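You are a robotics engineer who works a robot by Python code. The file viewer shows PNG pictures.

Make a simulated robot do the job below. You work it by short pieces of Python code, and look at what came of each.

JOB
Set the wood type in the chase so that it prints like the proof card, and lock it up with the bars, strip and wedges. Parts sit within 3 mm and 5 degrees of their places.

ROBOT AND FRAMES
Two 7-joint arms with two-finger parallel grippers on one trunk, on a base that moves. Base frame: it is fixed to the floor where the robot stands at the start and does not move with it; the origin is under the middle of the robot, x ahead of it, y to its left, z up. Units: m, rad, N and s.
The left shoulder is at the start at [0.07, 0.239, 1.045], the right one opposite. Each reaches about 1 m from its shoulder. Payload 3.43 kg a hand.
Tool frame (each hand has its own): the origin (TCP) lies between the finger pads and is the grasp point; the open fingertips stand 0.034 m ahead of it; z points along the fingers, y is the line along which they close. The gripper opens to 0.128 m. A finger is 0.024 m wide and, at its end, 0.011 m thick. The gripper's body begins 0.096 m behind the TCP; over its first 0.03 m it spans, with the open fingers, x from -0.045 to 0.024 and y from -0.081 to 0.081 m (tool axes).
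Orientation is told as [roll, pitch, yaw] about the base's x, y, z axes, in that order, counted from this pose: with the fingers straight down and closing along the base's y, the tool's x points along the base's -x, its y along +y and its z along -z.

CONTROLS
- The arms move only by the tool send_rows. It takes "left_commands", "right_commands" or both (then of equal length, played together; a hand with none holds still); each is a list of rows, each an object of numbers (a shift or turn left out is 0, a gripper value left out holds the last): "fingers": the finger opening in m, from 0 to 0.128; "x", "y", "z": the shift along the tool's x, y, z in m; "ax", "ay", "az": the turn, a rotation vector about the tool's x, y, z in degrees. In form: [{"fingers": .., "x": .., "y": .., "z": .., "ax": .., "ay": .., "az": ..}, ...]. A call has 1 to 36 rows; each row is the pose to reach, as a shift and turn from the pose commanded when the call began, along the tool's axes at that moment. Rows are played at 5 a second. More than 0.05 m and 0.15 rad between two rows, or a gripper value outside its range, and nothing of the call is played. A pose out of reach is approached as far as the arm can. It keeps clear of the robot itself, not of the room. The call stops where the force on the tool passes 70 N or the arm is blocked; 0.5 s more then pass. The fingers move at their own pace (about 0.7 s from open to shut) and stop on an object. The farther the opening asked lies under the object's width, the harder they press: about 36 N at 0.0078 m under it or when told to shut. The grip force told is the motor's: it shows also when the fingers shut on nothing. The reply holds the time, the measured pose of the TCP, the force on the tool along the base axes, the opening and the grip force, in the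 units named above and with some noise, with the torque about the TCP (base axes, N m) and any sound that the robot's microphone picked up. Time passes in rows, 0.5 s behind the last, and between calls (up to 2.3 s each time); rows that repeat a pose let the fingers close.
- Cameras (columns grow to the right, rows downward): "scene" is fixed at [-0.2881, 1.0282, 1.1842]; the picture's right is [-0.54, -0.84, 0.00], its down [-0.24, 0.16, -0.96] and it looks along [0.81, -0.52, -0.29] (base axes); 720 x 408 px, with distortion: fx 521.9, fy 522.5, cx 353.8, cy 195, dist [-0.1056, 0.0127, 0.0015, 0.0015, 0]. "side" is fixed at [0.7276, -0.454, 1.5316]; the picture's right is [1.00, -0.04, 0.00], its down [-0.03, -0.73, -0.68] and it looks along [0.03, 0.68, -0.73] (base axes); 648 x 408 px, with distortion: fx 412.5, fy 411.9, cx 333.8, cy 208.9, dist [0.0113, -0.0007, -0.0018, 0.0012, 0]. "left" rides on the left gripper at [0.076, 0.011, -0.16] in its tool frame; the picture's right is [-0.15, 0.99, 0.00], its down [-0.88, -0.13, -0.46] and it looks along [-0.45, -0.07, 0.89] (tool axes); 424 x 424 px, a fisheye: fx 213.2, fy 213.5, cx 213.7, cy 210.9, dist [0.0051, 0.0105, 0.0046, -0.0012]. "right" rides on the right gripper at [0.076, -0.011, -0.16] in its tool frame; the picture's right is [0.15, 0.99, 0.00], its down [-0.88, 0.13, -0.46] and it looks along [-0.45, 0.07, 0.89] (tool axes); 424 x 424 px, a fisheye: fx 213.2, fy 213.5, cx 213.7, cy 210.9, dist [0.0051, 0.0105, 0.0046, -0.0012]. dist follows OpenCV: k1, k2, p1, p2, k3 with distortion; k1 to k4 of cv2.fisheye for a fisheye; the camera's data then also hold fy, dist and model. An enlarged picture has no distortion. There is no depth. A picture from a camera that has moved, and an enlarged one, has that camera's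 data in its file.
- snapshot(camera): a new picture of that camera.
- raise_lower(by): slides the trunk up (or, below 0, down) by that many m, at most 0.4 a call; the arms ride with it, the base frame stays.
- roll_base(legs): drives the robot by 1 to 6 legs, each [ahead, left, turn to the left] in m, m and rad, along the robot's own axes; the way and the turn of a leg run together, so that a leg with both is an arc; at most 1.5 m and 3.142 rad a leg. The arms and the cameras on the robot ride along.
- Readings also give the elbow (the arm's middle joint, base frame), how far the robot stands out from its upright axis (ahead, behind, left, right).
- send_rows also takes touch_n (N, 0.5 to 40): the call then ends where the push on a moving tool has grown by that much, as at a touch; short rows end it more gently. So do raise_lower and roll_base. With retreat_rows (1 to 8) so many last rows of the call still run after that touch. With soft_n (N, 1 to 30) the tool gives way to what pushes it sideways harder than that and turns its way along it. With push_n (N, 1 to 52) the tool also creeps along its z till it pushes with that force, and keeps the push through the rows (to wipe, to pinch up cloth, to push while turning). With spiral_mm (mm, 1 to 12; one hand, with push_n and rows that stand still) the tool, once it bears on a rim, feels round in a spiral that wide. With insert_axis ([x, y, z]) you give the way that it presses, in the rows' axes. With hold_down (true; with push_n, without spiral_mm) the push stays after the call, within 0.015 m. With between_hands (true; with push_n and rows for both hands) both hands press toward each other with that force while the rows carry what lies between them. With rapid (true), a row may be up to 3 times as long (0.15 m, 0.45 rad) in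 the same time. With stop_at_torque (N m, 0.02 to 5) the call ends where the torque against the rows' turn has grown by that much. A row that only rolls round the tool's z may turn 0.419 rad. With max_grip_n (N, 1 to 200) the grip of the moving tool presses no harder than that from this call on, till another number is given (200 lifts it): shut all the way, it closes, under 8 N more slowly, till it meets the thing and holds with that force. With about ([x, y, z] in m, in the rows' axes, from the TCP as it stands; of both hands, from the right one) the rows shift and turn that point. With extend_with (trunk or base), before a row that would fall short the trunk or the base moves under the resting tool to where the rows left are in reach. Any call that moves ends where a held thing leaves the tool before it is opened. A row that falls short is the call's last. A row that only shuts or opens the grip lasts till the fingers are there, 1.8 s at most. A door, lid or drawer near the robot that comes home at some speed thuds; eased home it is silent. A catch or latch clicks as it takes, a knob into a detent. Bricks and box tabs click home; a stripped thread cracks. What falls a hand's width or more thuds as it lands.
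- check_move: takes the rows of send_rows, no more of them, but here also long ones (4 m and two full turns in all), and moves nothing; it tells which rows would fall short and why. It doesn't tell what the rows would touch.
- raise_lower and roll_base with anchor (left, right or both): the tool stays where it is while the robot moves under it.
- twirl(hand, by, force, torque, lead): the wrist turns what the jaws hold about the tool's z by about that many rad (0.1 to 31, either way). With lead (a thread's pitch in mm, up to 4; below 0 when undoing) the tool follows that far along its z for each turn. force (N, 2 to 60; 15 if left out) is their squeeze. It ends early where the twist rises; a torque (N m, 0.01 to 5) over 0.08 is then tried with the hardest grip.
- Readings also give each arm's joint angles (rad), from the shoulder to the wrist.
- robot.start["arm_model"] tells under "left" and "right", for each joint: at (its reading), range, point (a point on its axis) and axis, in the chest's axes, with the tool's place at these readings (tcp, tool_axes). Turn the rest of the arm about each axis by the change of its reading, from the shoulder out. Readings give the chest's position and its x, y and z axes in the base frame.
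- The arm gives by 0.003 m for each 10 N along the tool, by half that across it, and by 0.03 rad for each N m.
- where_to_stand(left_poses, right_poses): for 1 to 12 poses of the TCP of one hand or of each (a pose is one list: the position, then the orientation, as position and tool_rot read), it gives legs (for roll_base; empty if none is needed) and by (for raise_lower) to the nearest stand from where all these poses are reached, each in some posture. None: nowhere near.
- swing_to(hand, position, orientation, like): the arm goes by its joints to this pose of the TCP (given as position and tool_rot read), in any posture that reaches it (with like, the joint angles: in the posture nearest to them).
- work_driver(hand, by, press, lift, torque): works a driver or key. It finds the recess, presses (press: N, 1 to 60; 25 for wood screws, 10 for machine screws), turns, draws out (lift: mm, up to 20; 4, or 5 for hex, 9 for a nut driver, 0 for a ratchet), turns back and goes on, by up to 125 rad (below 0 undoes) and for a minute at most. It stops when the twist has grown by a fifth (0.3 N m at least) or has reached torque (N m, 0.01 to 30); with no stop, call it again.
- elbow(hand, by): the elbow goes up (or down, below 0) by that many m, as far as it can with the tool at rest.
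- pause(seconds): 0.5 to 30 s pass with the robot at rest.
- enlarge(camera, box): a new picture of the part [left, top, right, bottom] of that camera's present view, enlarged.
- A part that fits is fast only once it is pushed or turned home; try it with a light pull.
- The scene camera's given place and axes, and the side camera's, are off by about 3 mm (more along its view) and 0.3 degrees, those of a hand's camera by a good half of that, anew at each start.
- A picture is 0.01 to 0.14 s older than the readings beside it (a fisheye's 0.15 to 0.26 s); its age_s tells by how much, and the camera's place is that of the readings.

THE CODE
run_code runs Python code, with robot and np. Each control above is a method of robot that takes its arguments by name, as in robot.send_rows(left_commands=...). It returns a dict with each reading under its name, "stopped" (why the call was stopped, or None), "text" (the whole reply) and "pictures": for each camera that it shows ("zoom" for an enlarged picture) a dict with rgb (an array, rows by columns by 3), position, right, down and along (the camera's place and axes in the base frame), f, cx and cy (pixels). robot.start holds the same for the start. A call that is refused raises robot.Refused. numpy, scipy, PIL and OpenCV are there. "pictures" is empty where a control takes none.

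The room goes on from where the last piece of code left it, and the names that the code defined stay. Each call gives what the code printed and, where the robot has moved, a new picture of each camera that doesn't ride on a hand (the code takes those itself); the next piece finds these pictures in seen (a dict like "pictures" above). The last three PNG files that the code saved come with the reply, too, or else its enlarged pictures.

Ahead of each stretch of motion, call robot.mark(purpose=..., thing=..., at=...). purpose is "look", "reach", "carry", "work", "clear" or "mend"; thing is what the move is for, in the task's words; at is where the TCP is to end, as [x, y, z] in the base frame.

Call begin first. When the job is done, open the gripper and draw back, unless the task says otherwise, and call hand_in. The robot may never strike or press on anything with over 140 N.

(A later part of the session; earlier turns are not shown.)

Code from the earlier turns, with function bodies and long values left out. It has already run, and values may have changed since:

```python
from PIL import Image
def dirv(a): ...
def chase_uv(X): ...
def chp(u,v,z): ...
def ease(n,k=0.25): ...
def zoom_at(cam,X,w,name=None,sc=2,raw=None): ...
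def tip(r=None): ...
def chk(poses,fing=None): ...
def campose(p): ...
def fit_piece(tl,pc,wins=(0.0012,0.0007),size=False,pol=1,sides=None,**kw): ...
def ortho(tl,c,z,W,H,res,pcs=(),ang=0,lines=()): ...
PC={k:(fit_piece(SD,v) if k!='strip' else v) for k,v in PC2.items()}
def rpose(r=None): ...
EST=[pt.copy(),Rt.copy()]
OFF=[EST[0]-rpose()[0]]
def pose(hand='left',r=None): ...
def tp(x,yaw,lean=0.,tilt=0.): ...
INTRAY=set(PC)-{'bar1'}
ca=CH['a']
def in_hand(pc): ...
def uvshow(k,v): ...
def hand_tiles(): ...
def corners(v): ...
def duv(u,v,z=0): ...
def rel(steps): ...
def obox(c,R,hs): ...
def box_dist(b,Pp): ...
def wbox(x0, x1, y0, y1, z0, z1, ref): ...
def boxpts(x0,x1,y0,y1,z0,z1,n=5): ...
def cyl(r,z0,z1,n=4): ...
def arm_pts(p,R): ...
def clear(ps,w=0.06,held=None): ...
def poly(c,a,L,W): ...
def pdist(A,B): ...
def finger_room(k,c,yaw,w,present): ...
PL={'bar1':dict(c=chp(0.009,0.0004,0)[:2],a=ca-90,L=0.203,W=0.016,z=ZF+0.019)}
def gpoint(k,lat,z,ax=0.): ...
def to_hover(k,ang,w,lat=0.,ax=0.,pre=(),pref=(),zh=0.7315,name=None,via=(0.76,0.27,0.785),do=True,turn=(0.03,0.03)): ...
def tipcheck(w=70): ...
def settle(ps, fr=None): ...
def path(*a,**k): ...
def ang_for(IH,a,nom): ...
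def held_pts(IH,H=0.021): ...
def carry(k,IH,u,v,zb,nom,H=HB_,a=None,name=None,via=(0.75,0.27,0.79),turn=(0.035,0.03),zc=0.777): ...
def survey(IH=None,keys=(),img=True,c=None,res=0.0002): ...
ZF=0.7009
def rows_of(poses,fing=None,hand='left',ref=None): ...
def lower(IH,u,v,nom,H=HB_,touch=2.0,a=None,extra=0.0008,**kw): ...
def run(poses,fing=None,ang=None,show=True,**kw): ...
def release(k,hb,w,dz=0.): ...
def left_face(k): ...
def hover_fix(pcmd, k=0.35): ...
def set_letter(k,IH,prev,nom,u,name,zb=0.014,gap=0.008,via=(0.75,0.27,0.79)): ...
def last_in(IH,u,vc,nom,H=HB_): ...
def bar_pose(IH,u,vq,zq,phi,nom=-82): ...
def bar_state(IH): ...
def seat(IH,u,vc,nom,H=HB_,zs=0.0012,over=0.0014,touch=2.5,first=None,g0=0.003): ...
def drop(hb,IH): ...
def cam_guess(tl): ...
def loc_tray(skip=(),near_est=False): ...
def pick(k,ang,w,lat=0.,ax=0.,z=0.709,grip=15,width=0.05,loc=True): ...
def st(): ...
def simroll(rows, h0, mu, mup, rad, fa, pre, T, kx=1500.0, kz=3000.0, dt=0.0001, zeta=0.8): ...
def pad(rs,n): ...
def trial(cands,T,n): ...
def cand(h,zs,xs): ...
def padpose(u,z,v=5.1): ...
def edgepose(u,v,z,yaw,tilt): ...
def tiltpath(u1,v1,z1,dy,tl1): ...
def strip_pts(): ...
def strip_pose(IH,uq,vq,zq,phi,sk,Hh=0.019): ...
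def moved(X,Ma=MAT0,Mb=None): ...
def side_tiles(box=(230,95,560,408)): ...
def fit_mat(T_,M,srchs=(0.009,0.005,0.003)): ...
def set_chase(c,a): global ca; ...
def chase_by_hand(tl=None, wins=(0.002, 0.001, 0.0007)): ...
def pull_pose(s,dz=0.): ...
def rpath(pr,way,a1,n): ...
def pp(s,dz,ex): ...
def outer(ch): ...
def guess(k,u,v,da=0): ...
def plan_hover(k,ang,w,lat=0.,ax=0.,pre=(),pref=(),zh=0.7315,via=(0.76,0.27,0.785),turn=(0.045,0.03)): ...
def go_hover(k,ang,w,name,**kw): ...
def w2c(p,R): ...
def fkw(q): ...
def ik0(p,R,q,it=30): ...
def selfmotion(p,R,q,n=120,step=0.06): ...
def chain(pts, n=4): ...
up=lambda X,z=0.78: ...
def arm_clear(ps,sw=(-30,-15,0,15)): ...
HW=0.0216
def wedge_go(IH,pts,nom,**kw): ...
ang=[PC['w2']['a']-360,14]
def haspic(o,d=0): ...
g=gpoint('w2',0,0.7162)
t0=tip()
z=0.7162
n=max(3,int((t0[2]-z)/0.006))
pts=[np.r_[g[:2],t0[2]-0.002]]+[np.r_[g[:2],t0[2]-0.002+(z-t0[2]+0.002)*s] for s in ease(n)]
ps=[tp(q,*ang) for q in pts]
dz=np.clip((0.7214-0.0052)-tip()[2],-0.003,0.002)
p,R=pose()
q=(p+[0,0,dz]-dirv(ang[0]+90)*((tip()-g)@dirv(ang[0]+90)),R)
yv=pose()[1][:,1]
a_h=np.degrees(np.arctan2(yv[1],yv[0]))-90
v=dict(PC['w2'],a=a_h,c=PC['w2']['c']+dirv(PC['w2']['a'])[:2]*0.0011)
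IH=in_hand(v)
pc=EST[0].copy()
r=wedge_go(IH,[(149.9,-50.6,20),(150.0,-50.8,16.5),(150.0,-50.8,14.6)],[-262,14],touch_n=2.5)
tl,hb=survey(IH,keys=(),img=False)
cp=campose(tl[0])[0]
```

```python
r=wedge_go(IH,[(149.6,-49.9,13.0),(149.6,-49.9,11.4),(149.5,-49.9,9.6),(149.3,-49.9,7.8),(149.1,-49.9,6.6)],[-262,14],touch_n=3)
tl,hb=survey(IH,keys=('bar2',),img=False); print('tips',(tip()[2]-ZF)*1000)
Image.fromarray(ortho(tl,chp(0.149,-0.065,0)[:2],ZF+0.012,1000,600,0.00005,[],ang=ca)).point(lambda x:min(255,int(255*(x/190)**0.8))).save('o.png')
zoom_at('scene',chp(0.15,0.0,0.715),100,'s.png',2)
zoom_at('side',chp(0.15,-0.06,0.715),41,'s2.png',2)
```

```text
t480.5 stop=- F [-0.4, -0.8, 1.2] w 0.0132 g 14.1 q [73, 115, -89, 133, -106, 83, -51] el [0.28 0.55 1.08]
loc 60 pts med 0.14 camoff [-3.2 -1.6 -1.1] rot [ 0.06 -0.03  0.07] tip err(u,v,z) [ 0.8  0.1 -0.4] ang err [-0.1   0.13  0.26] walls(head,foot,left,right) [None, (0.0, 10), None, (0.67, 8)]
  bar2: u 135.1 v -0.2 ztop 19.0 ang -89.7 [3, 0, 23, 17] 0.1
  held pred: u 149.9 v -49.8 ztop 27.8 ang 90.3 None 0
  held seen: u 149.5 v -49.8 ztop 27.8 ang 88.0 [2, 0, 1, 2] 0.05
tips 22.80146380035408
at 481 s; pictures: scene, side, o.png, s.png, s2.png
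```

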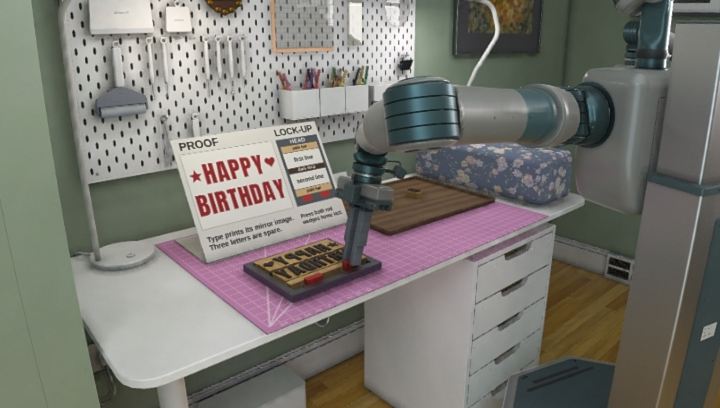

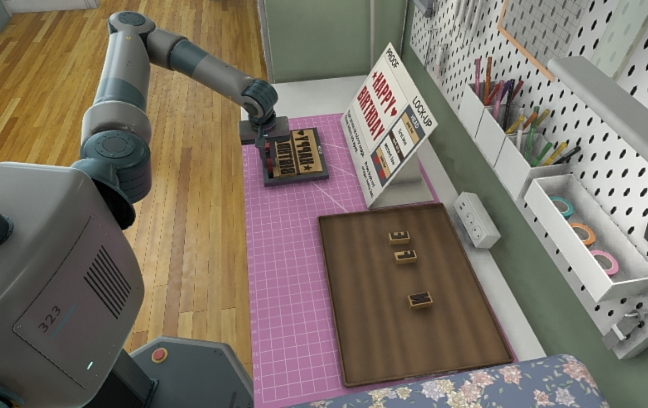

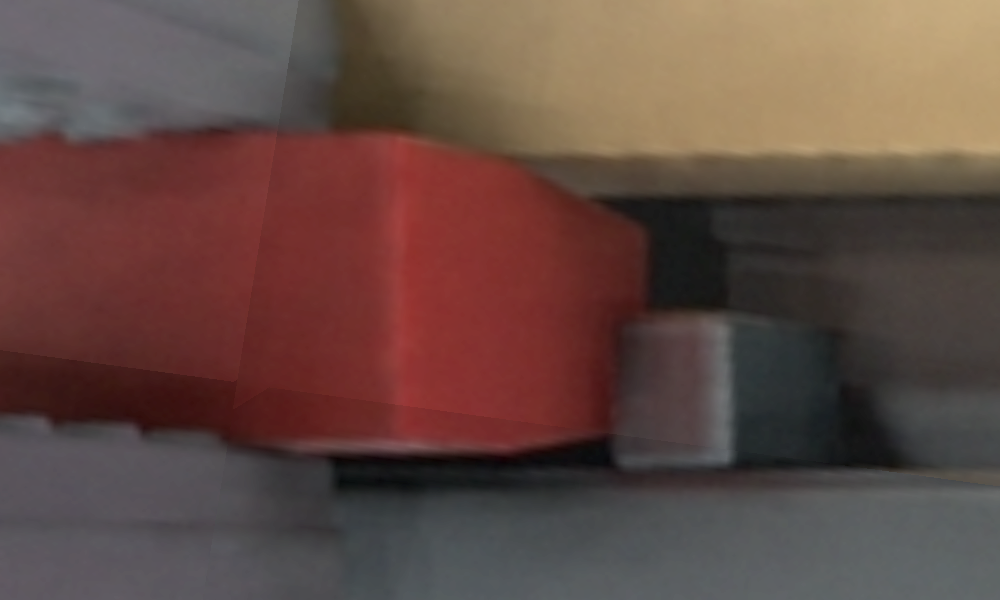

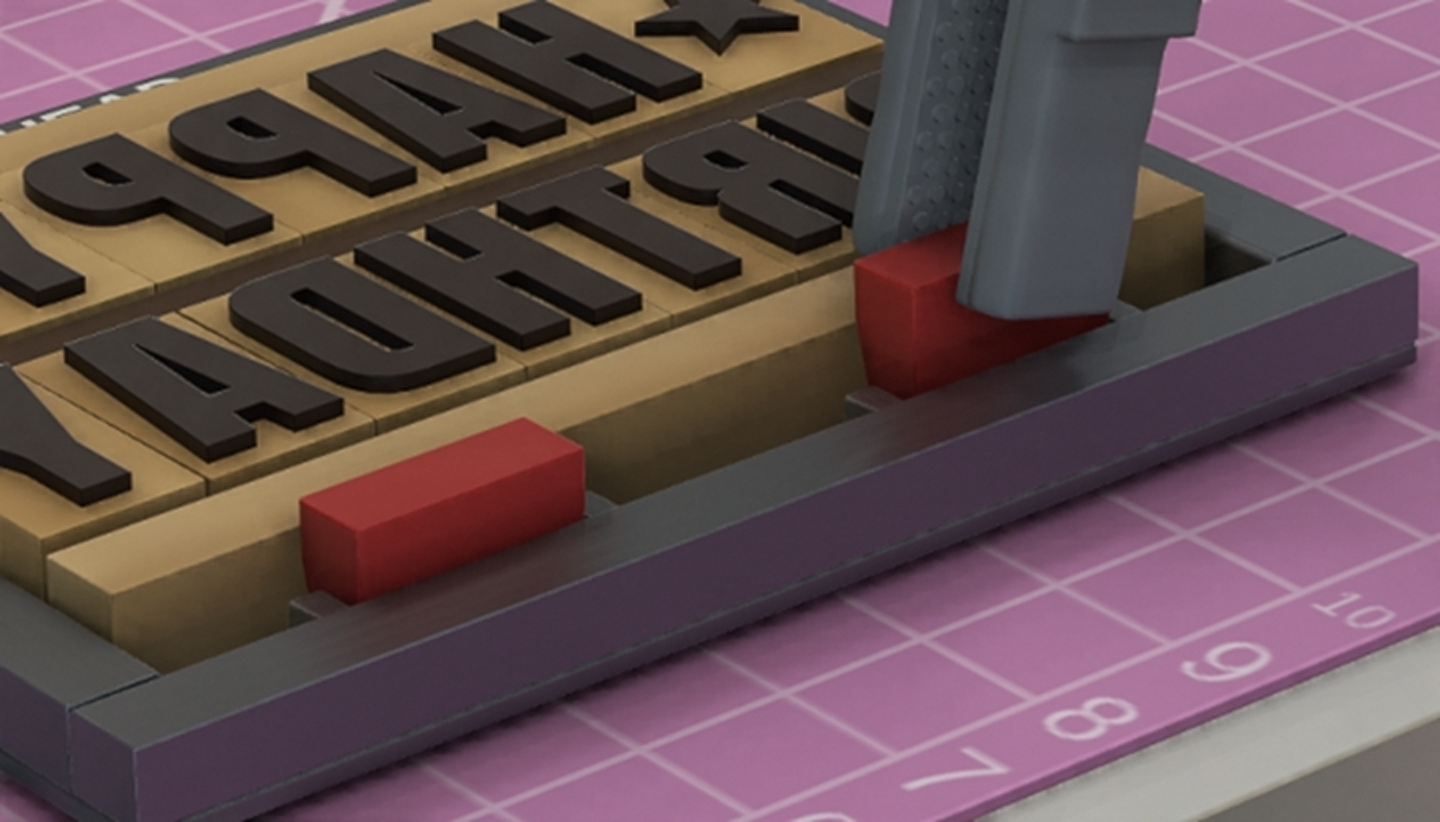

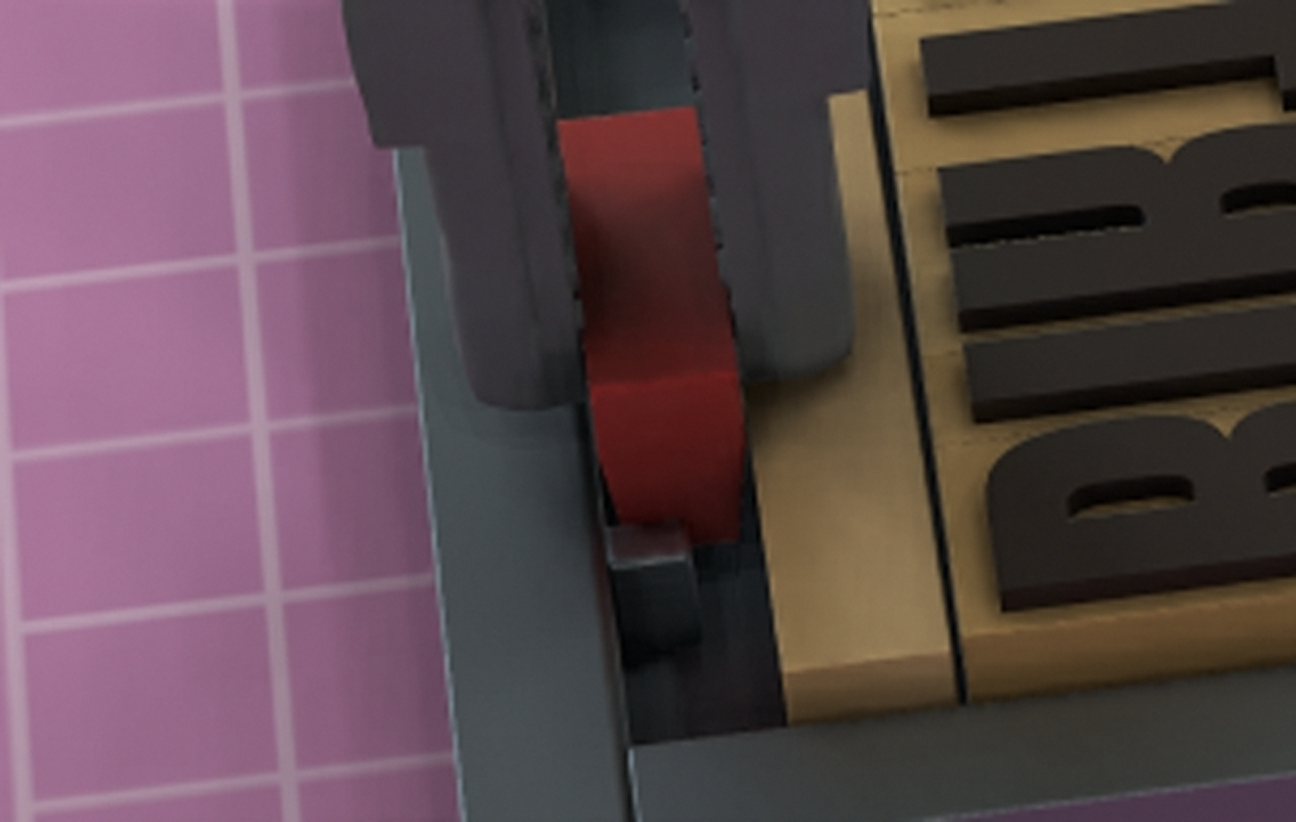

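```python
p,R=pose(); t0=tip(); yw=ca+90-360
q1=(p+duv(-0.8,0,0.3),R); q2=(p+duv(-1.4,0,0.4),R)
tu=chase_uv(t0)*1000; print(tu)
def hp(u,v,z,lean=0.): return tp(chp(u/1000,v/1000,ZF+z/1000),yw,lean)
ps=[q1,q2,q2,q2,hp(148.8,tu[1],26.5,13.5),hp(149.2,tu[1],31,11),hp(149.4,-49.5,33,7),hp(149.4,-49.8,32.5,3),hp(149.4,-50,31,0.5),hp(149.4,-50,30,0),hp(149.4,-50,30,0)]
fing=[None,None,None,0.020,0.020,0.020,0.020,0.020,0.001,0.001,0.001]
chk(ps,fing)
robot.mark(purpose='clear',thing='red wedge',at=ps[-1][0].tolist())
r=run(ps,fing,ang=[yw,0])
PL['w2']=dict(PC['w2'],c=chp(0.149,-0.05,0)[:2],a=ca+90,z=ZF+0.0225)
tl,_=survey(None,keys=('bar2',),img=False); print('tips',chase_uv(tip())*1000,(tip()[2]-ZF)*1000)
Image.fromarray(ortho(tl,chp(0.135,-0.04,0)[:2],ZF+0.0185,1400,700,0.0001,[],ang=ca)).point(lambda x:min(255,int(255*(x/190)**0.8))).save('o.png')
zoom_at('scene',chp(0.15,0.0,0.715),100,'s.png',2)
zoom_at('side',chp(0.15,-0.0,0.715),70,'s2.png',2)
```

```text
[149.88389708 -50.00087869]
11 rows: every row is in reach
t483.4 stop=- F [0.7, -0.5, -0.3] w 0.0001 g 14.6 q [76, 119, -89, 125, -91, 76, -67] el [0.25 0.54 1.08]
loc 68 pts med 0.15 camoff [-2.7 -2.2 -1.5] rot [-0.01 -0.08 -0.05] tip err(u,v,z) [-0.8  0.2 -0.9] ang err [-0.03 -0.02 -0.3 ] walls(head,foot,left,right) [None, (0.01, 4), None, (0.68, 12)]
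  bar2: u 134.3 v -0.1 ztop 19.0 ang -89.5 [3, 0, 9, 9] 0.14
tips [148.61493752 -49.84554626] 29.130332699725425
at 483 s; pictures: scene, side, o.png, s.png, s2.png
```

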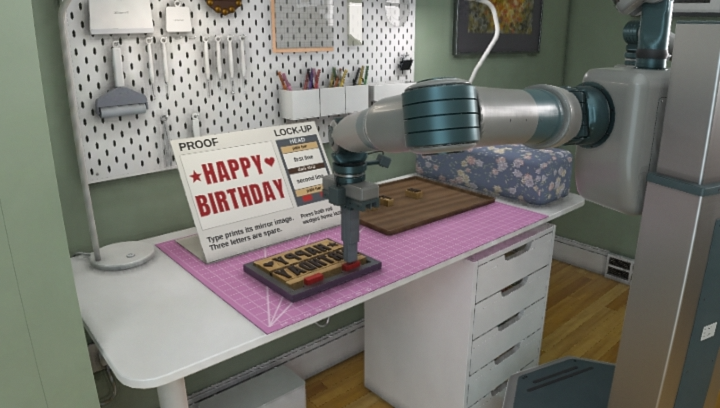

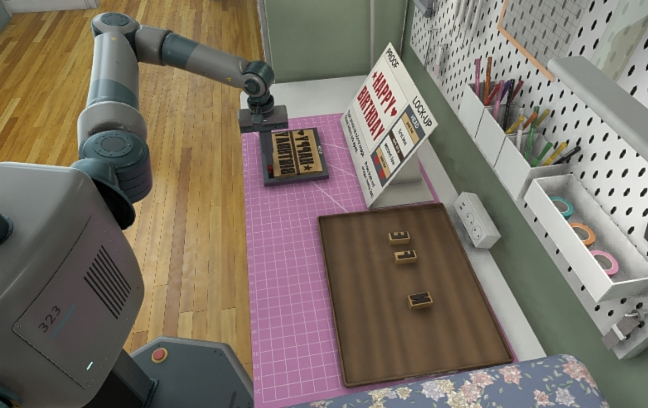

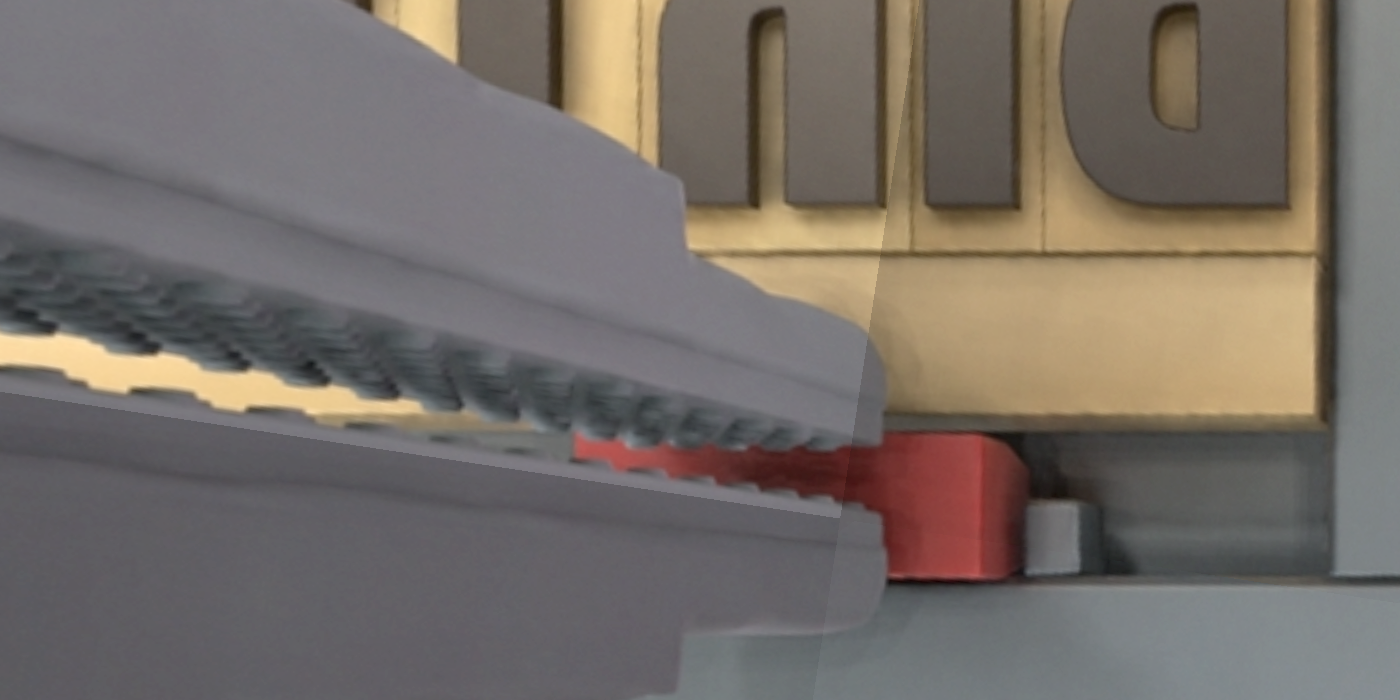

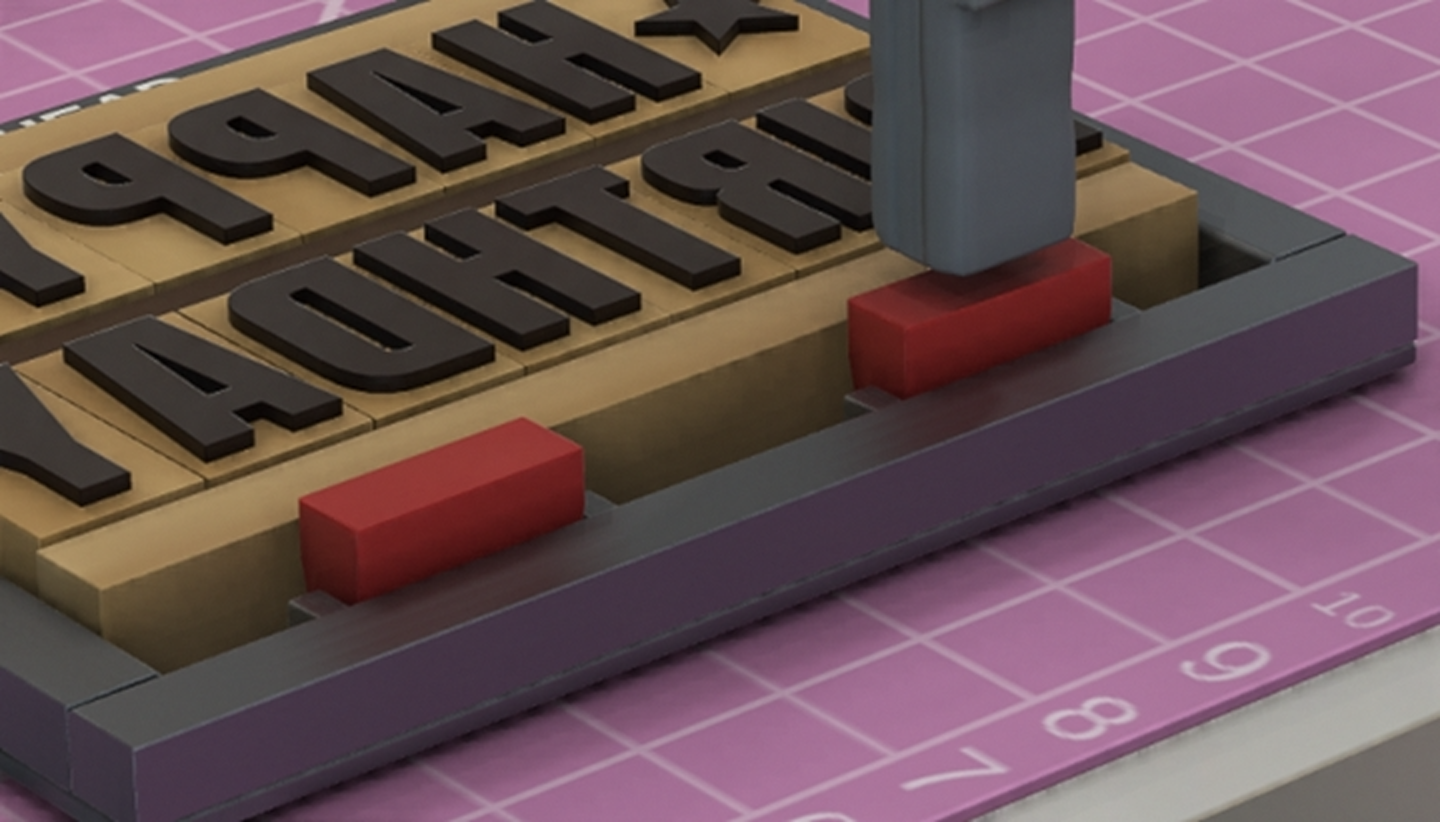

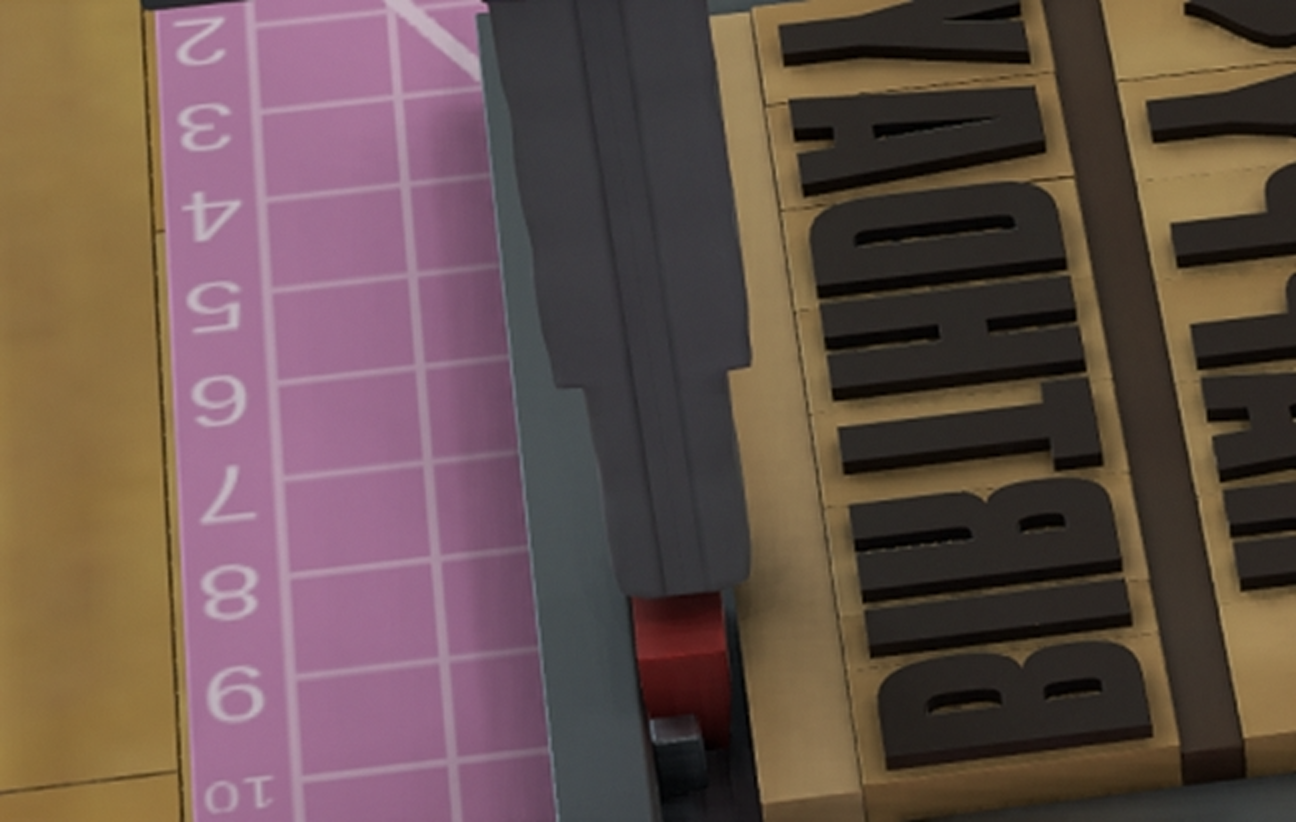

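```python
q=hp(150.0,-50,26.0)
robot.mark(purpose='work',thing='red wedge (right): press home',at=hp(150.0,-50,22.5)[0].tolist())
r=run([q]*7,ang=[yw,0],push_n=25)
print(r['text'][:420])
p,R=rpose(); EST[0]=p+OFF[0]; EST[1]=R
tl,_=survey(None,keys=(),img=False); print('tips',chase_uv(tip())*1000,(tip()[2]-ZF)*1000)
zoom_at('scene',chp(0.15,0.0,0.715),100,'s.png',2)
```

```text
t485.0 stop=- F [-1.02, 2.01, 21.8] w 0.0001 g 14.4 q [75, 119, -90, 125, -92, 75, -66] el [0.26 0.54 1.08]
   >> ['heard: snap']
t: 485.0
left_position: [0.5772, 0.4812, 0.7539]
left_tool_rot: [-0.003, -0.007, 1.714]
left_wrist_force: [-1.0, 2.4, 24.6]
left_mean force: [-1.02, 2.01, 21.8]
left_torque: [-0.01, 0.08, -0.07]
left_grip_width: 0.0001
left_finger_force: 14.4
left_joint angles: [1.309, 2.079, -1.569, 2.18, -1.602, 1.309, -1.154]
left_elbow: [0.2556, 0.5383, 1.0765]
right_position: [0.5339, -0.4717, 0.9729]
right_tool_rot: [0.003, -0.
loc 68 pts med 0.15 camoff [-3.2 -2.3 -1.2] rot [-0.04  0.11 -0.05] tip err(u,v,z) [ 1.3 -0.   1.3] ang err [-0.01 -0.1  -0.04] walls(head,foot,left,right) [None, (0.03, 4), None, (0.64, 13)]
tips [150.3174585  -50.32637141] 22.79001014816373
at 485 s; pictures: scene, side, s.png
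```

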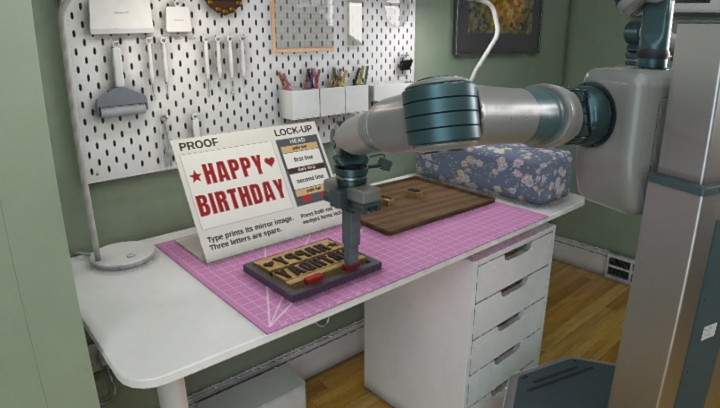

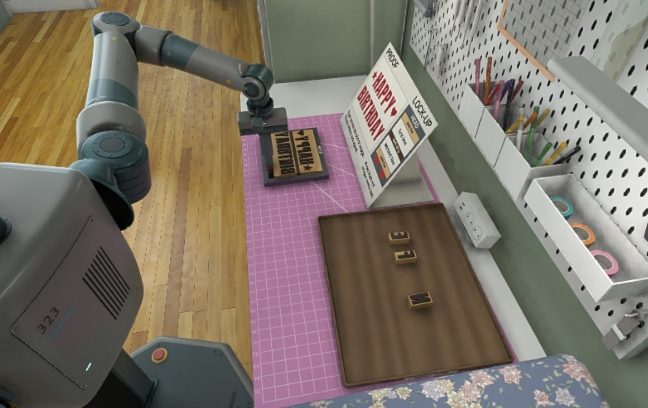

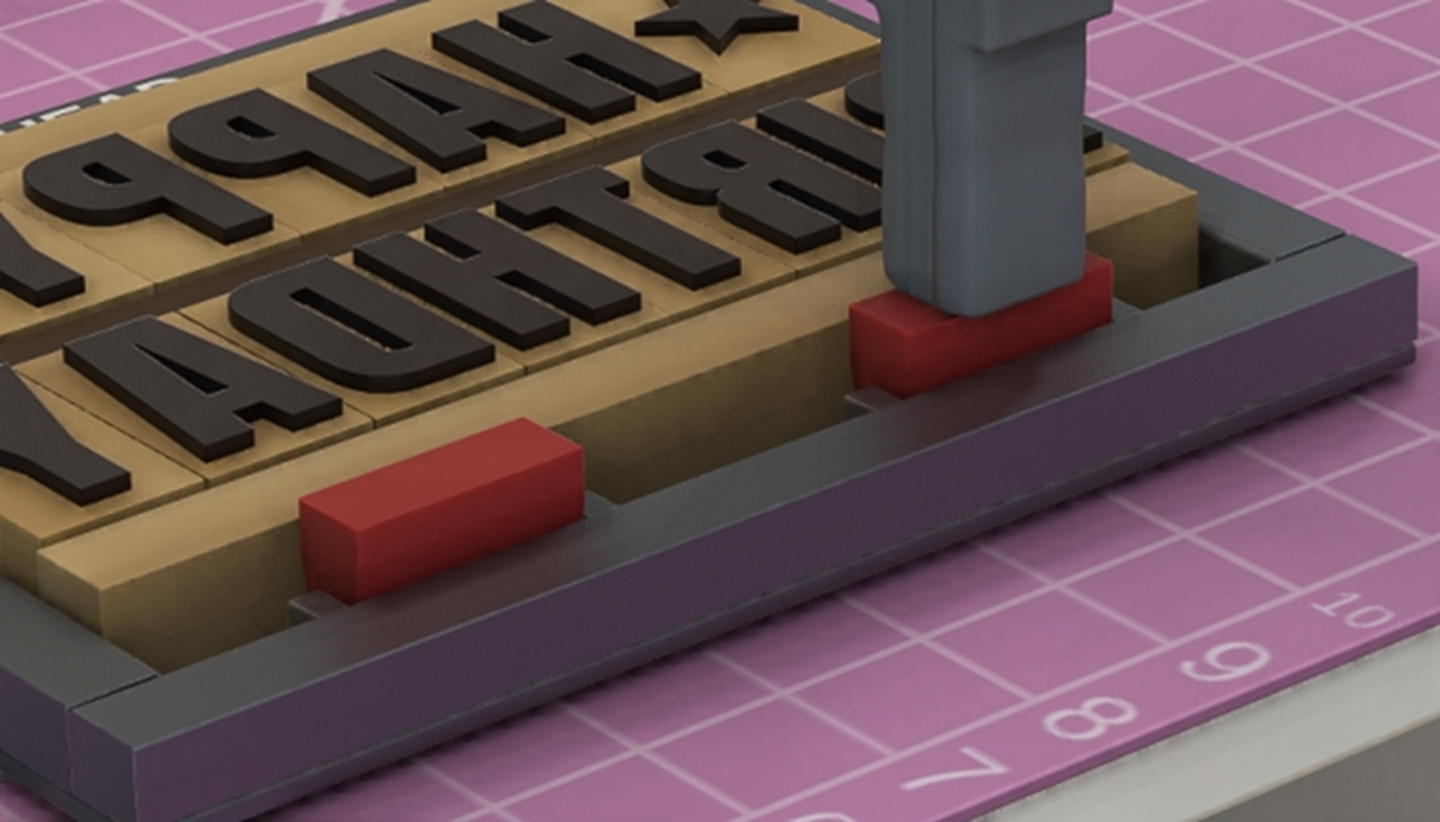

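```python
ps=[hp(150.3,-50.3,29),hp(150.3,-50,37),hp(150.3,-42,42),hp(150.3,-20,43.5),hp(150.3,10,43.5),hp(150.3,36,42),hp(150.3,47.5,39),hp(150.3,49.8,36.5),hp(150.3,49.8,36)]
robot.mark(purpose='reach',thing='red wedge (left)',at=ps[-1][0].tolist())
r=run(ps,ang=[yw,0])
tl,_=survey(None,keys=(),img=False); print('tips',chase_uv(tip())*1000,(tip()[2]-ZF)*1000)
zt=(tip()[2]-ZF)*1000
w1f=fit_piece(tl,dict(PC['w1'],c=chp(0.1503,0.0498,0)[:2],a=ca+90,z=ZF+0.023),wins=(0.002,0.001)); uvshow('w1',w1f)
Image.fromarray(ortho(tl,chp(0.135,0.0,0)[:2],ZF+0.0225,1400,500,0.00015,[],ang=ca)).point(lambda x:min(255,int(255*(x/190)**0.8))).save('o.png')
zoom_at('scene',chp(0.15,0.0,0.715),100,'s.png',2)
```

```text
t487.2 stop=- F [0.5, 0.5, 0.3] w 0.0001 g 14.3 q [76, 121, -91, 109, -87, 75, -85] el [0.24 0.53 1.08]
loc 41 pts med 0.10 camoff [-2.6 -2.7  1.3] rot [-0.06 -0.08  0.06] tip err(u,v,z) [ 0.8  0.  -9.4] ang err [-0.19  0.18  0.1 ] walls(head,foot,left,right) [None, (-0.04, 13), (-0.58, 3), (0.37, 4)]
tips [151.10786246  49.81482973] 26.57329638080452
w1: u 151.1 v 50.0 ztop 23.0 ang 91.5 [0, 2, 2, 1] 0.04
at 487 s; pictures: scene, side, o.png, s.png
```

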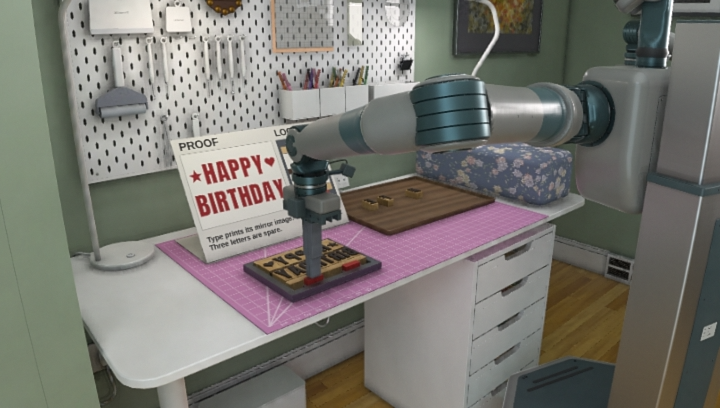

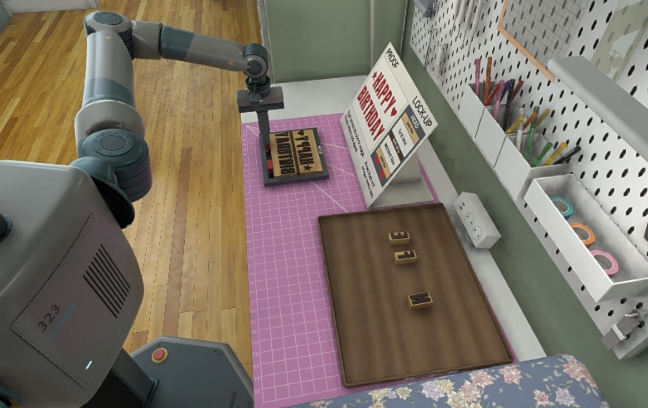

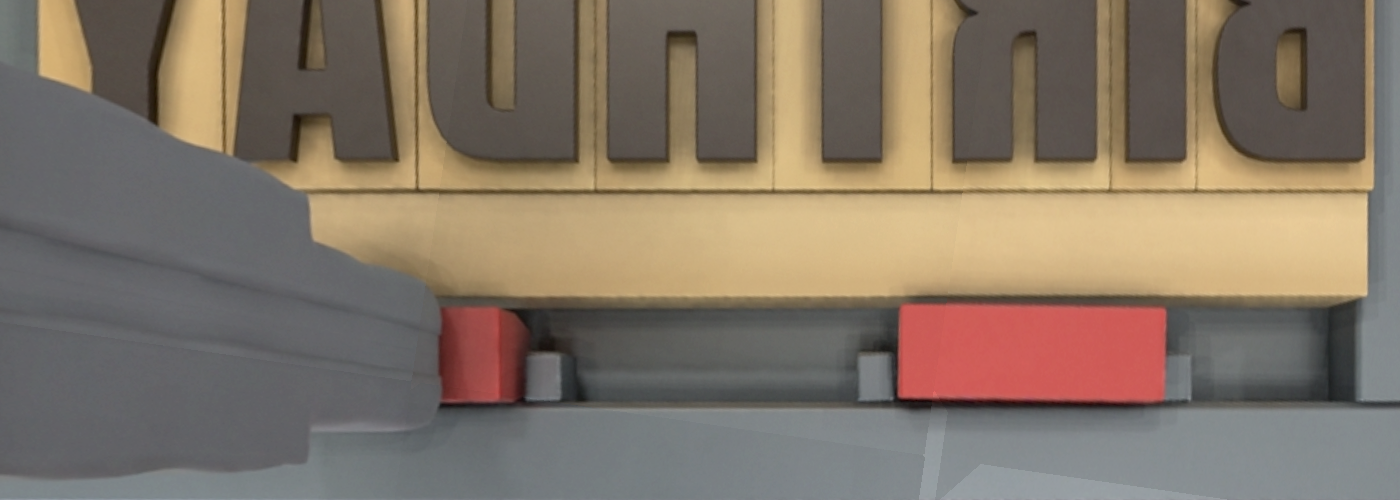

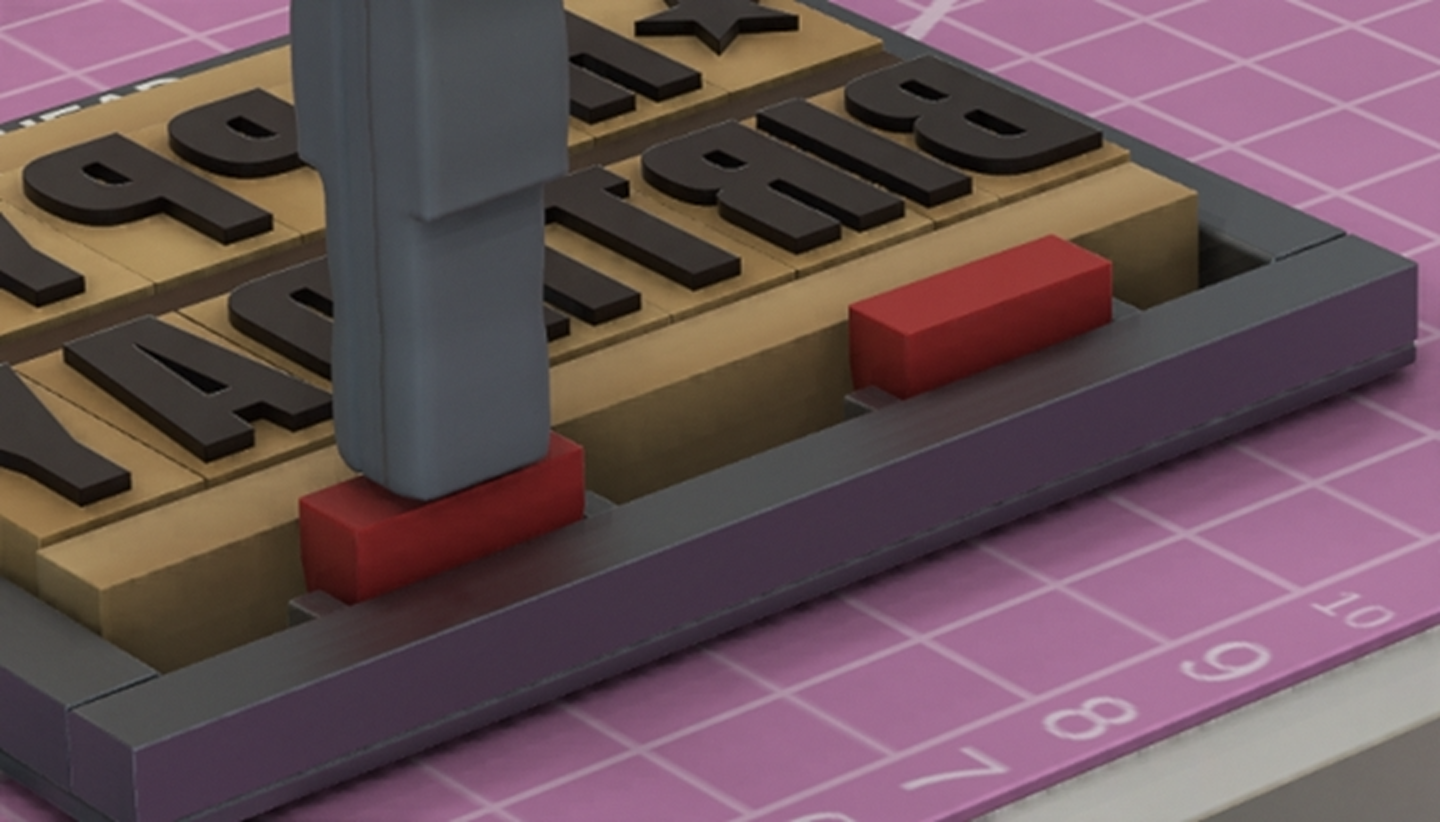

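```python
q=hp(150.5,49.9,25.0)
robot.mark(purpose='work',thing='red wedge (left): press home',at=hp(150.5,49.9,22.5)[0].tolist())
r=run([q]*6,ang=[yw,0],push_n=25)
print(r['text'][:260])
p,R=rpose(); EST[0]=p+OFF[0]; EST[1]=R
tl,_=survey(None,keys=(),img=False); print('tips',chase_uv(tip())*1000,(tip()[2]-ZF)*1000)
zoom_at('scene',chp(0.15,0.0,0.715),100,'s.png',2)
```

```text
t488.6 stop=- F [-1.97, 1.74, 21.96] w 0.0001 g 15.0 q [75, 121, -92, 109, -88, 74, -84] el [0.24 0.54 1.08]
   >> ['heard: snap']
t: 488.6
left_position: [0.5622, 0.5808, 0.7546]
left_tool_rot: [-0.001, -0.003, 1.716]
left_wrist_force: [-2.4, 2.0, 24.6]
left_mean force: [-1.97, 1.74, 21.96]
left_torque: [-0.01, 0.11, -0.03]
left_grip_width: 0.0001
left_finger_force: 15.0
left_joint angle
loc 38 pts med 0.09 camoff [-2.3 -2.  -0.8] rot [-0.01 -0.01  0.16] tip err(u,v,z) [-0.5  0.2 -1.2] ang err [ 0.15 -0.05 -0.02] walls(head,foot,left,right) [None, (-0.27, 13), (0.19, 3), (-0.25, 4)]
tips [150.44313339  50.22033658] 22.749899186559453
at 489 s; pictures: scene, side, s.png
```

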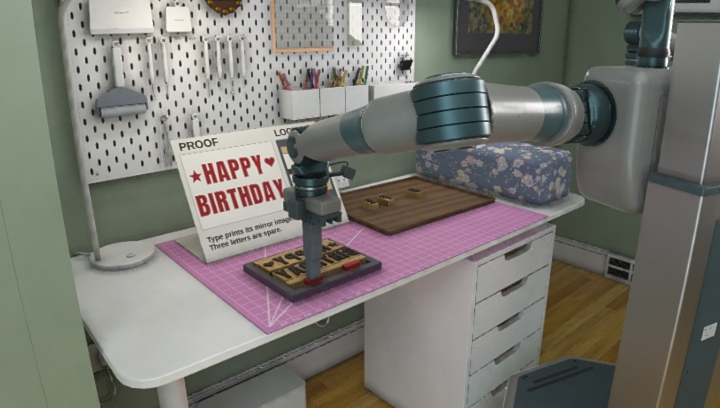

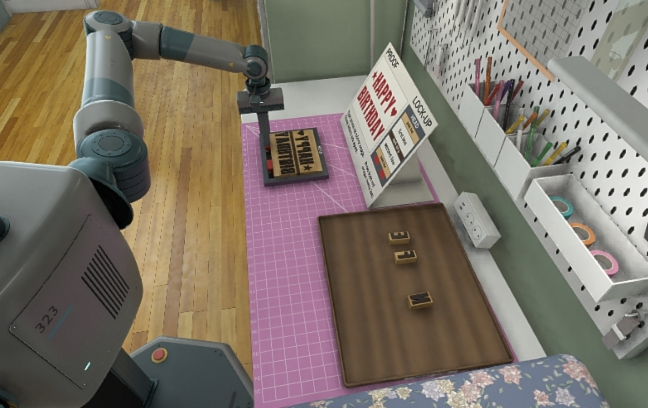

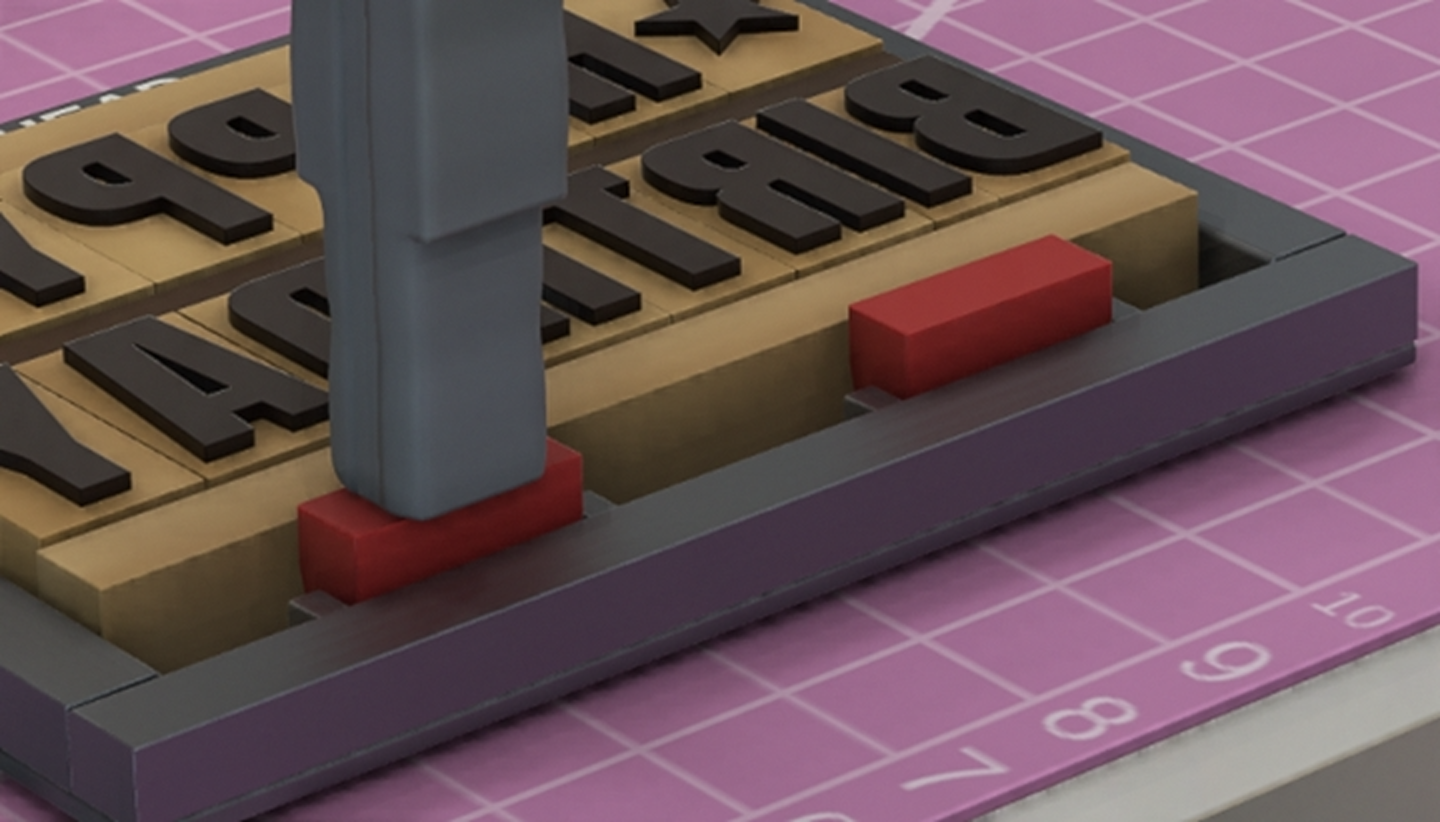

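```python
EST[0]=EST[0]-[0,0,0.0082]
ps=[hp(150.5,50,21),hp(150.5,50,26),hp(150.5,50,27),hp(150.5,50,27),hp(150.5,50,26),hp(150.5,50,23),hp(150.5,50,21),hp(150.5,50,20.6)]
robot.mark(purpose='reach',thing='red wedge (left): try it with a light pull',at=ps[-1][0].tolist())
r=run(ps,[None,None,None,0.020,0.020,0.020,0.020,0.020],ang=[yw,0])
tl,_=survey(None,keys=(),img=False); print('tips',chase_uv(tip())*1000,(tip()[2]-ZF)*1000)
w1f=fit_piece(tl,dict(PC['w1'],c=chp(0.1505,0.05,0)[:2],a=ca+90,z=ZF+0.0224),wins=(0.002,0.001)); uvshow('w1',w1f)
zoom_at('scene',chp(0.15,0.05,0.715),51,'s.png',2)
zoom_at('side',chp(0.15,0.05,0.715),51,'s2.png',2)
```

```text
t490.6 stop=- F [-1.1, 0.4, 1.4] w 0.02 g 0.0 q [75, 121, -92, 109, -87, 74, -85] el [0.24 0.53 1.09]
loc 35 pts med 0.11 camoff [-2.3 -2.1 -1.2] rot [-0.11 -0.03  0.11] tip err(u,v,z) [-0.5  0.3 -1. ] ang err [-0.26 -0.   -0.16] walls(head,foot,left,right) [None, (-0.21, 17), (0.22, 4), (-0.11, 4)]
tips [149.99979027  50.31134757] 19.637098224489336
w1: u 150.5 v 49.6 ztop 22.4 ang 90.4 [2, 2, 7, 7] 0.07
at 491 s; pictures: scene, side, s.png, s2.png
```

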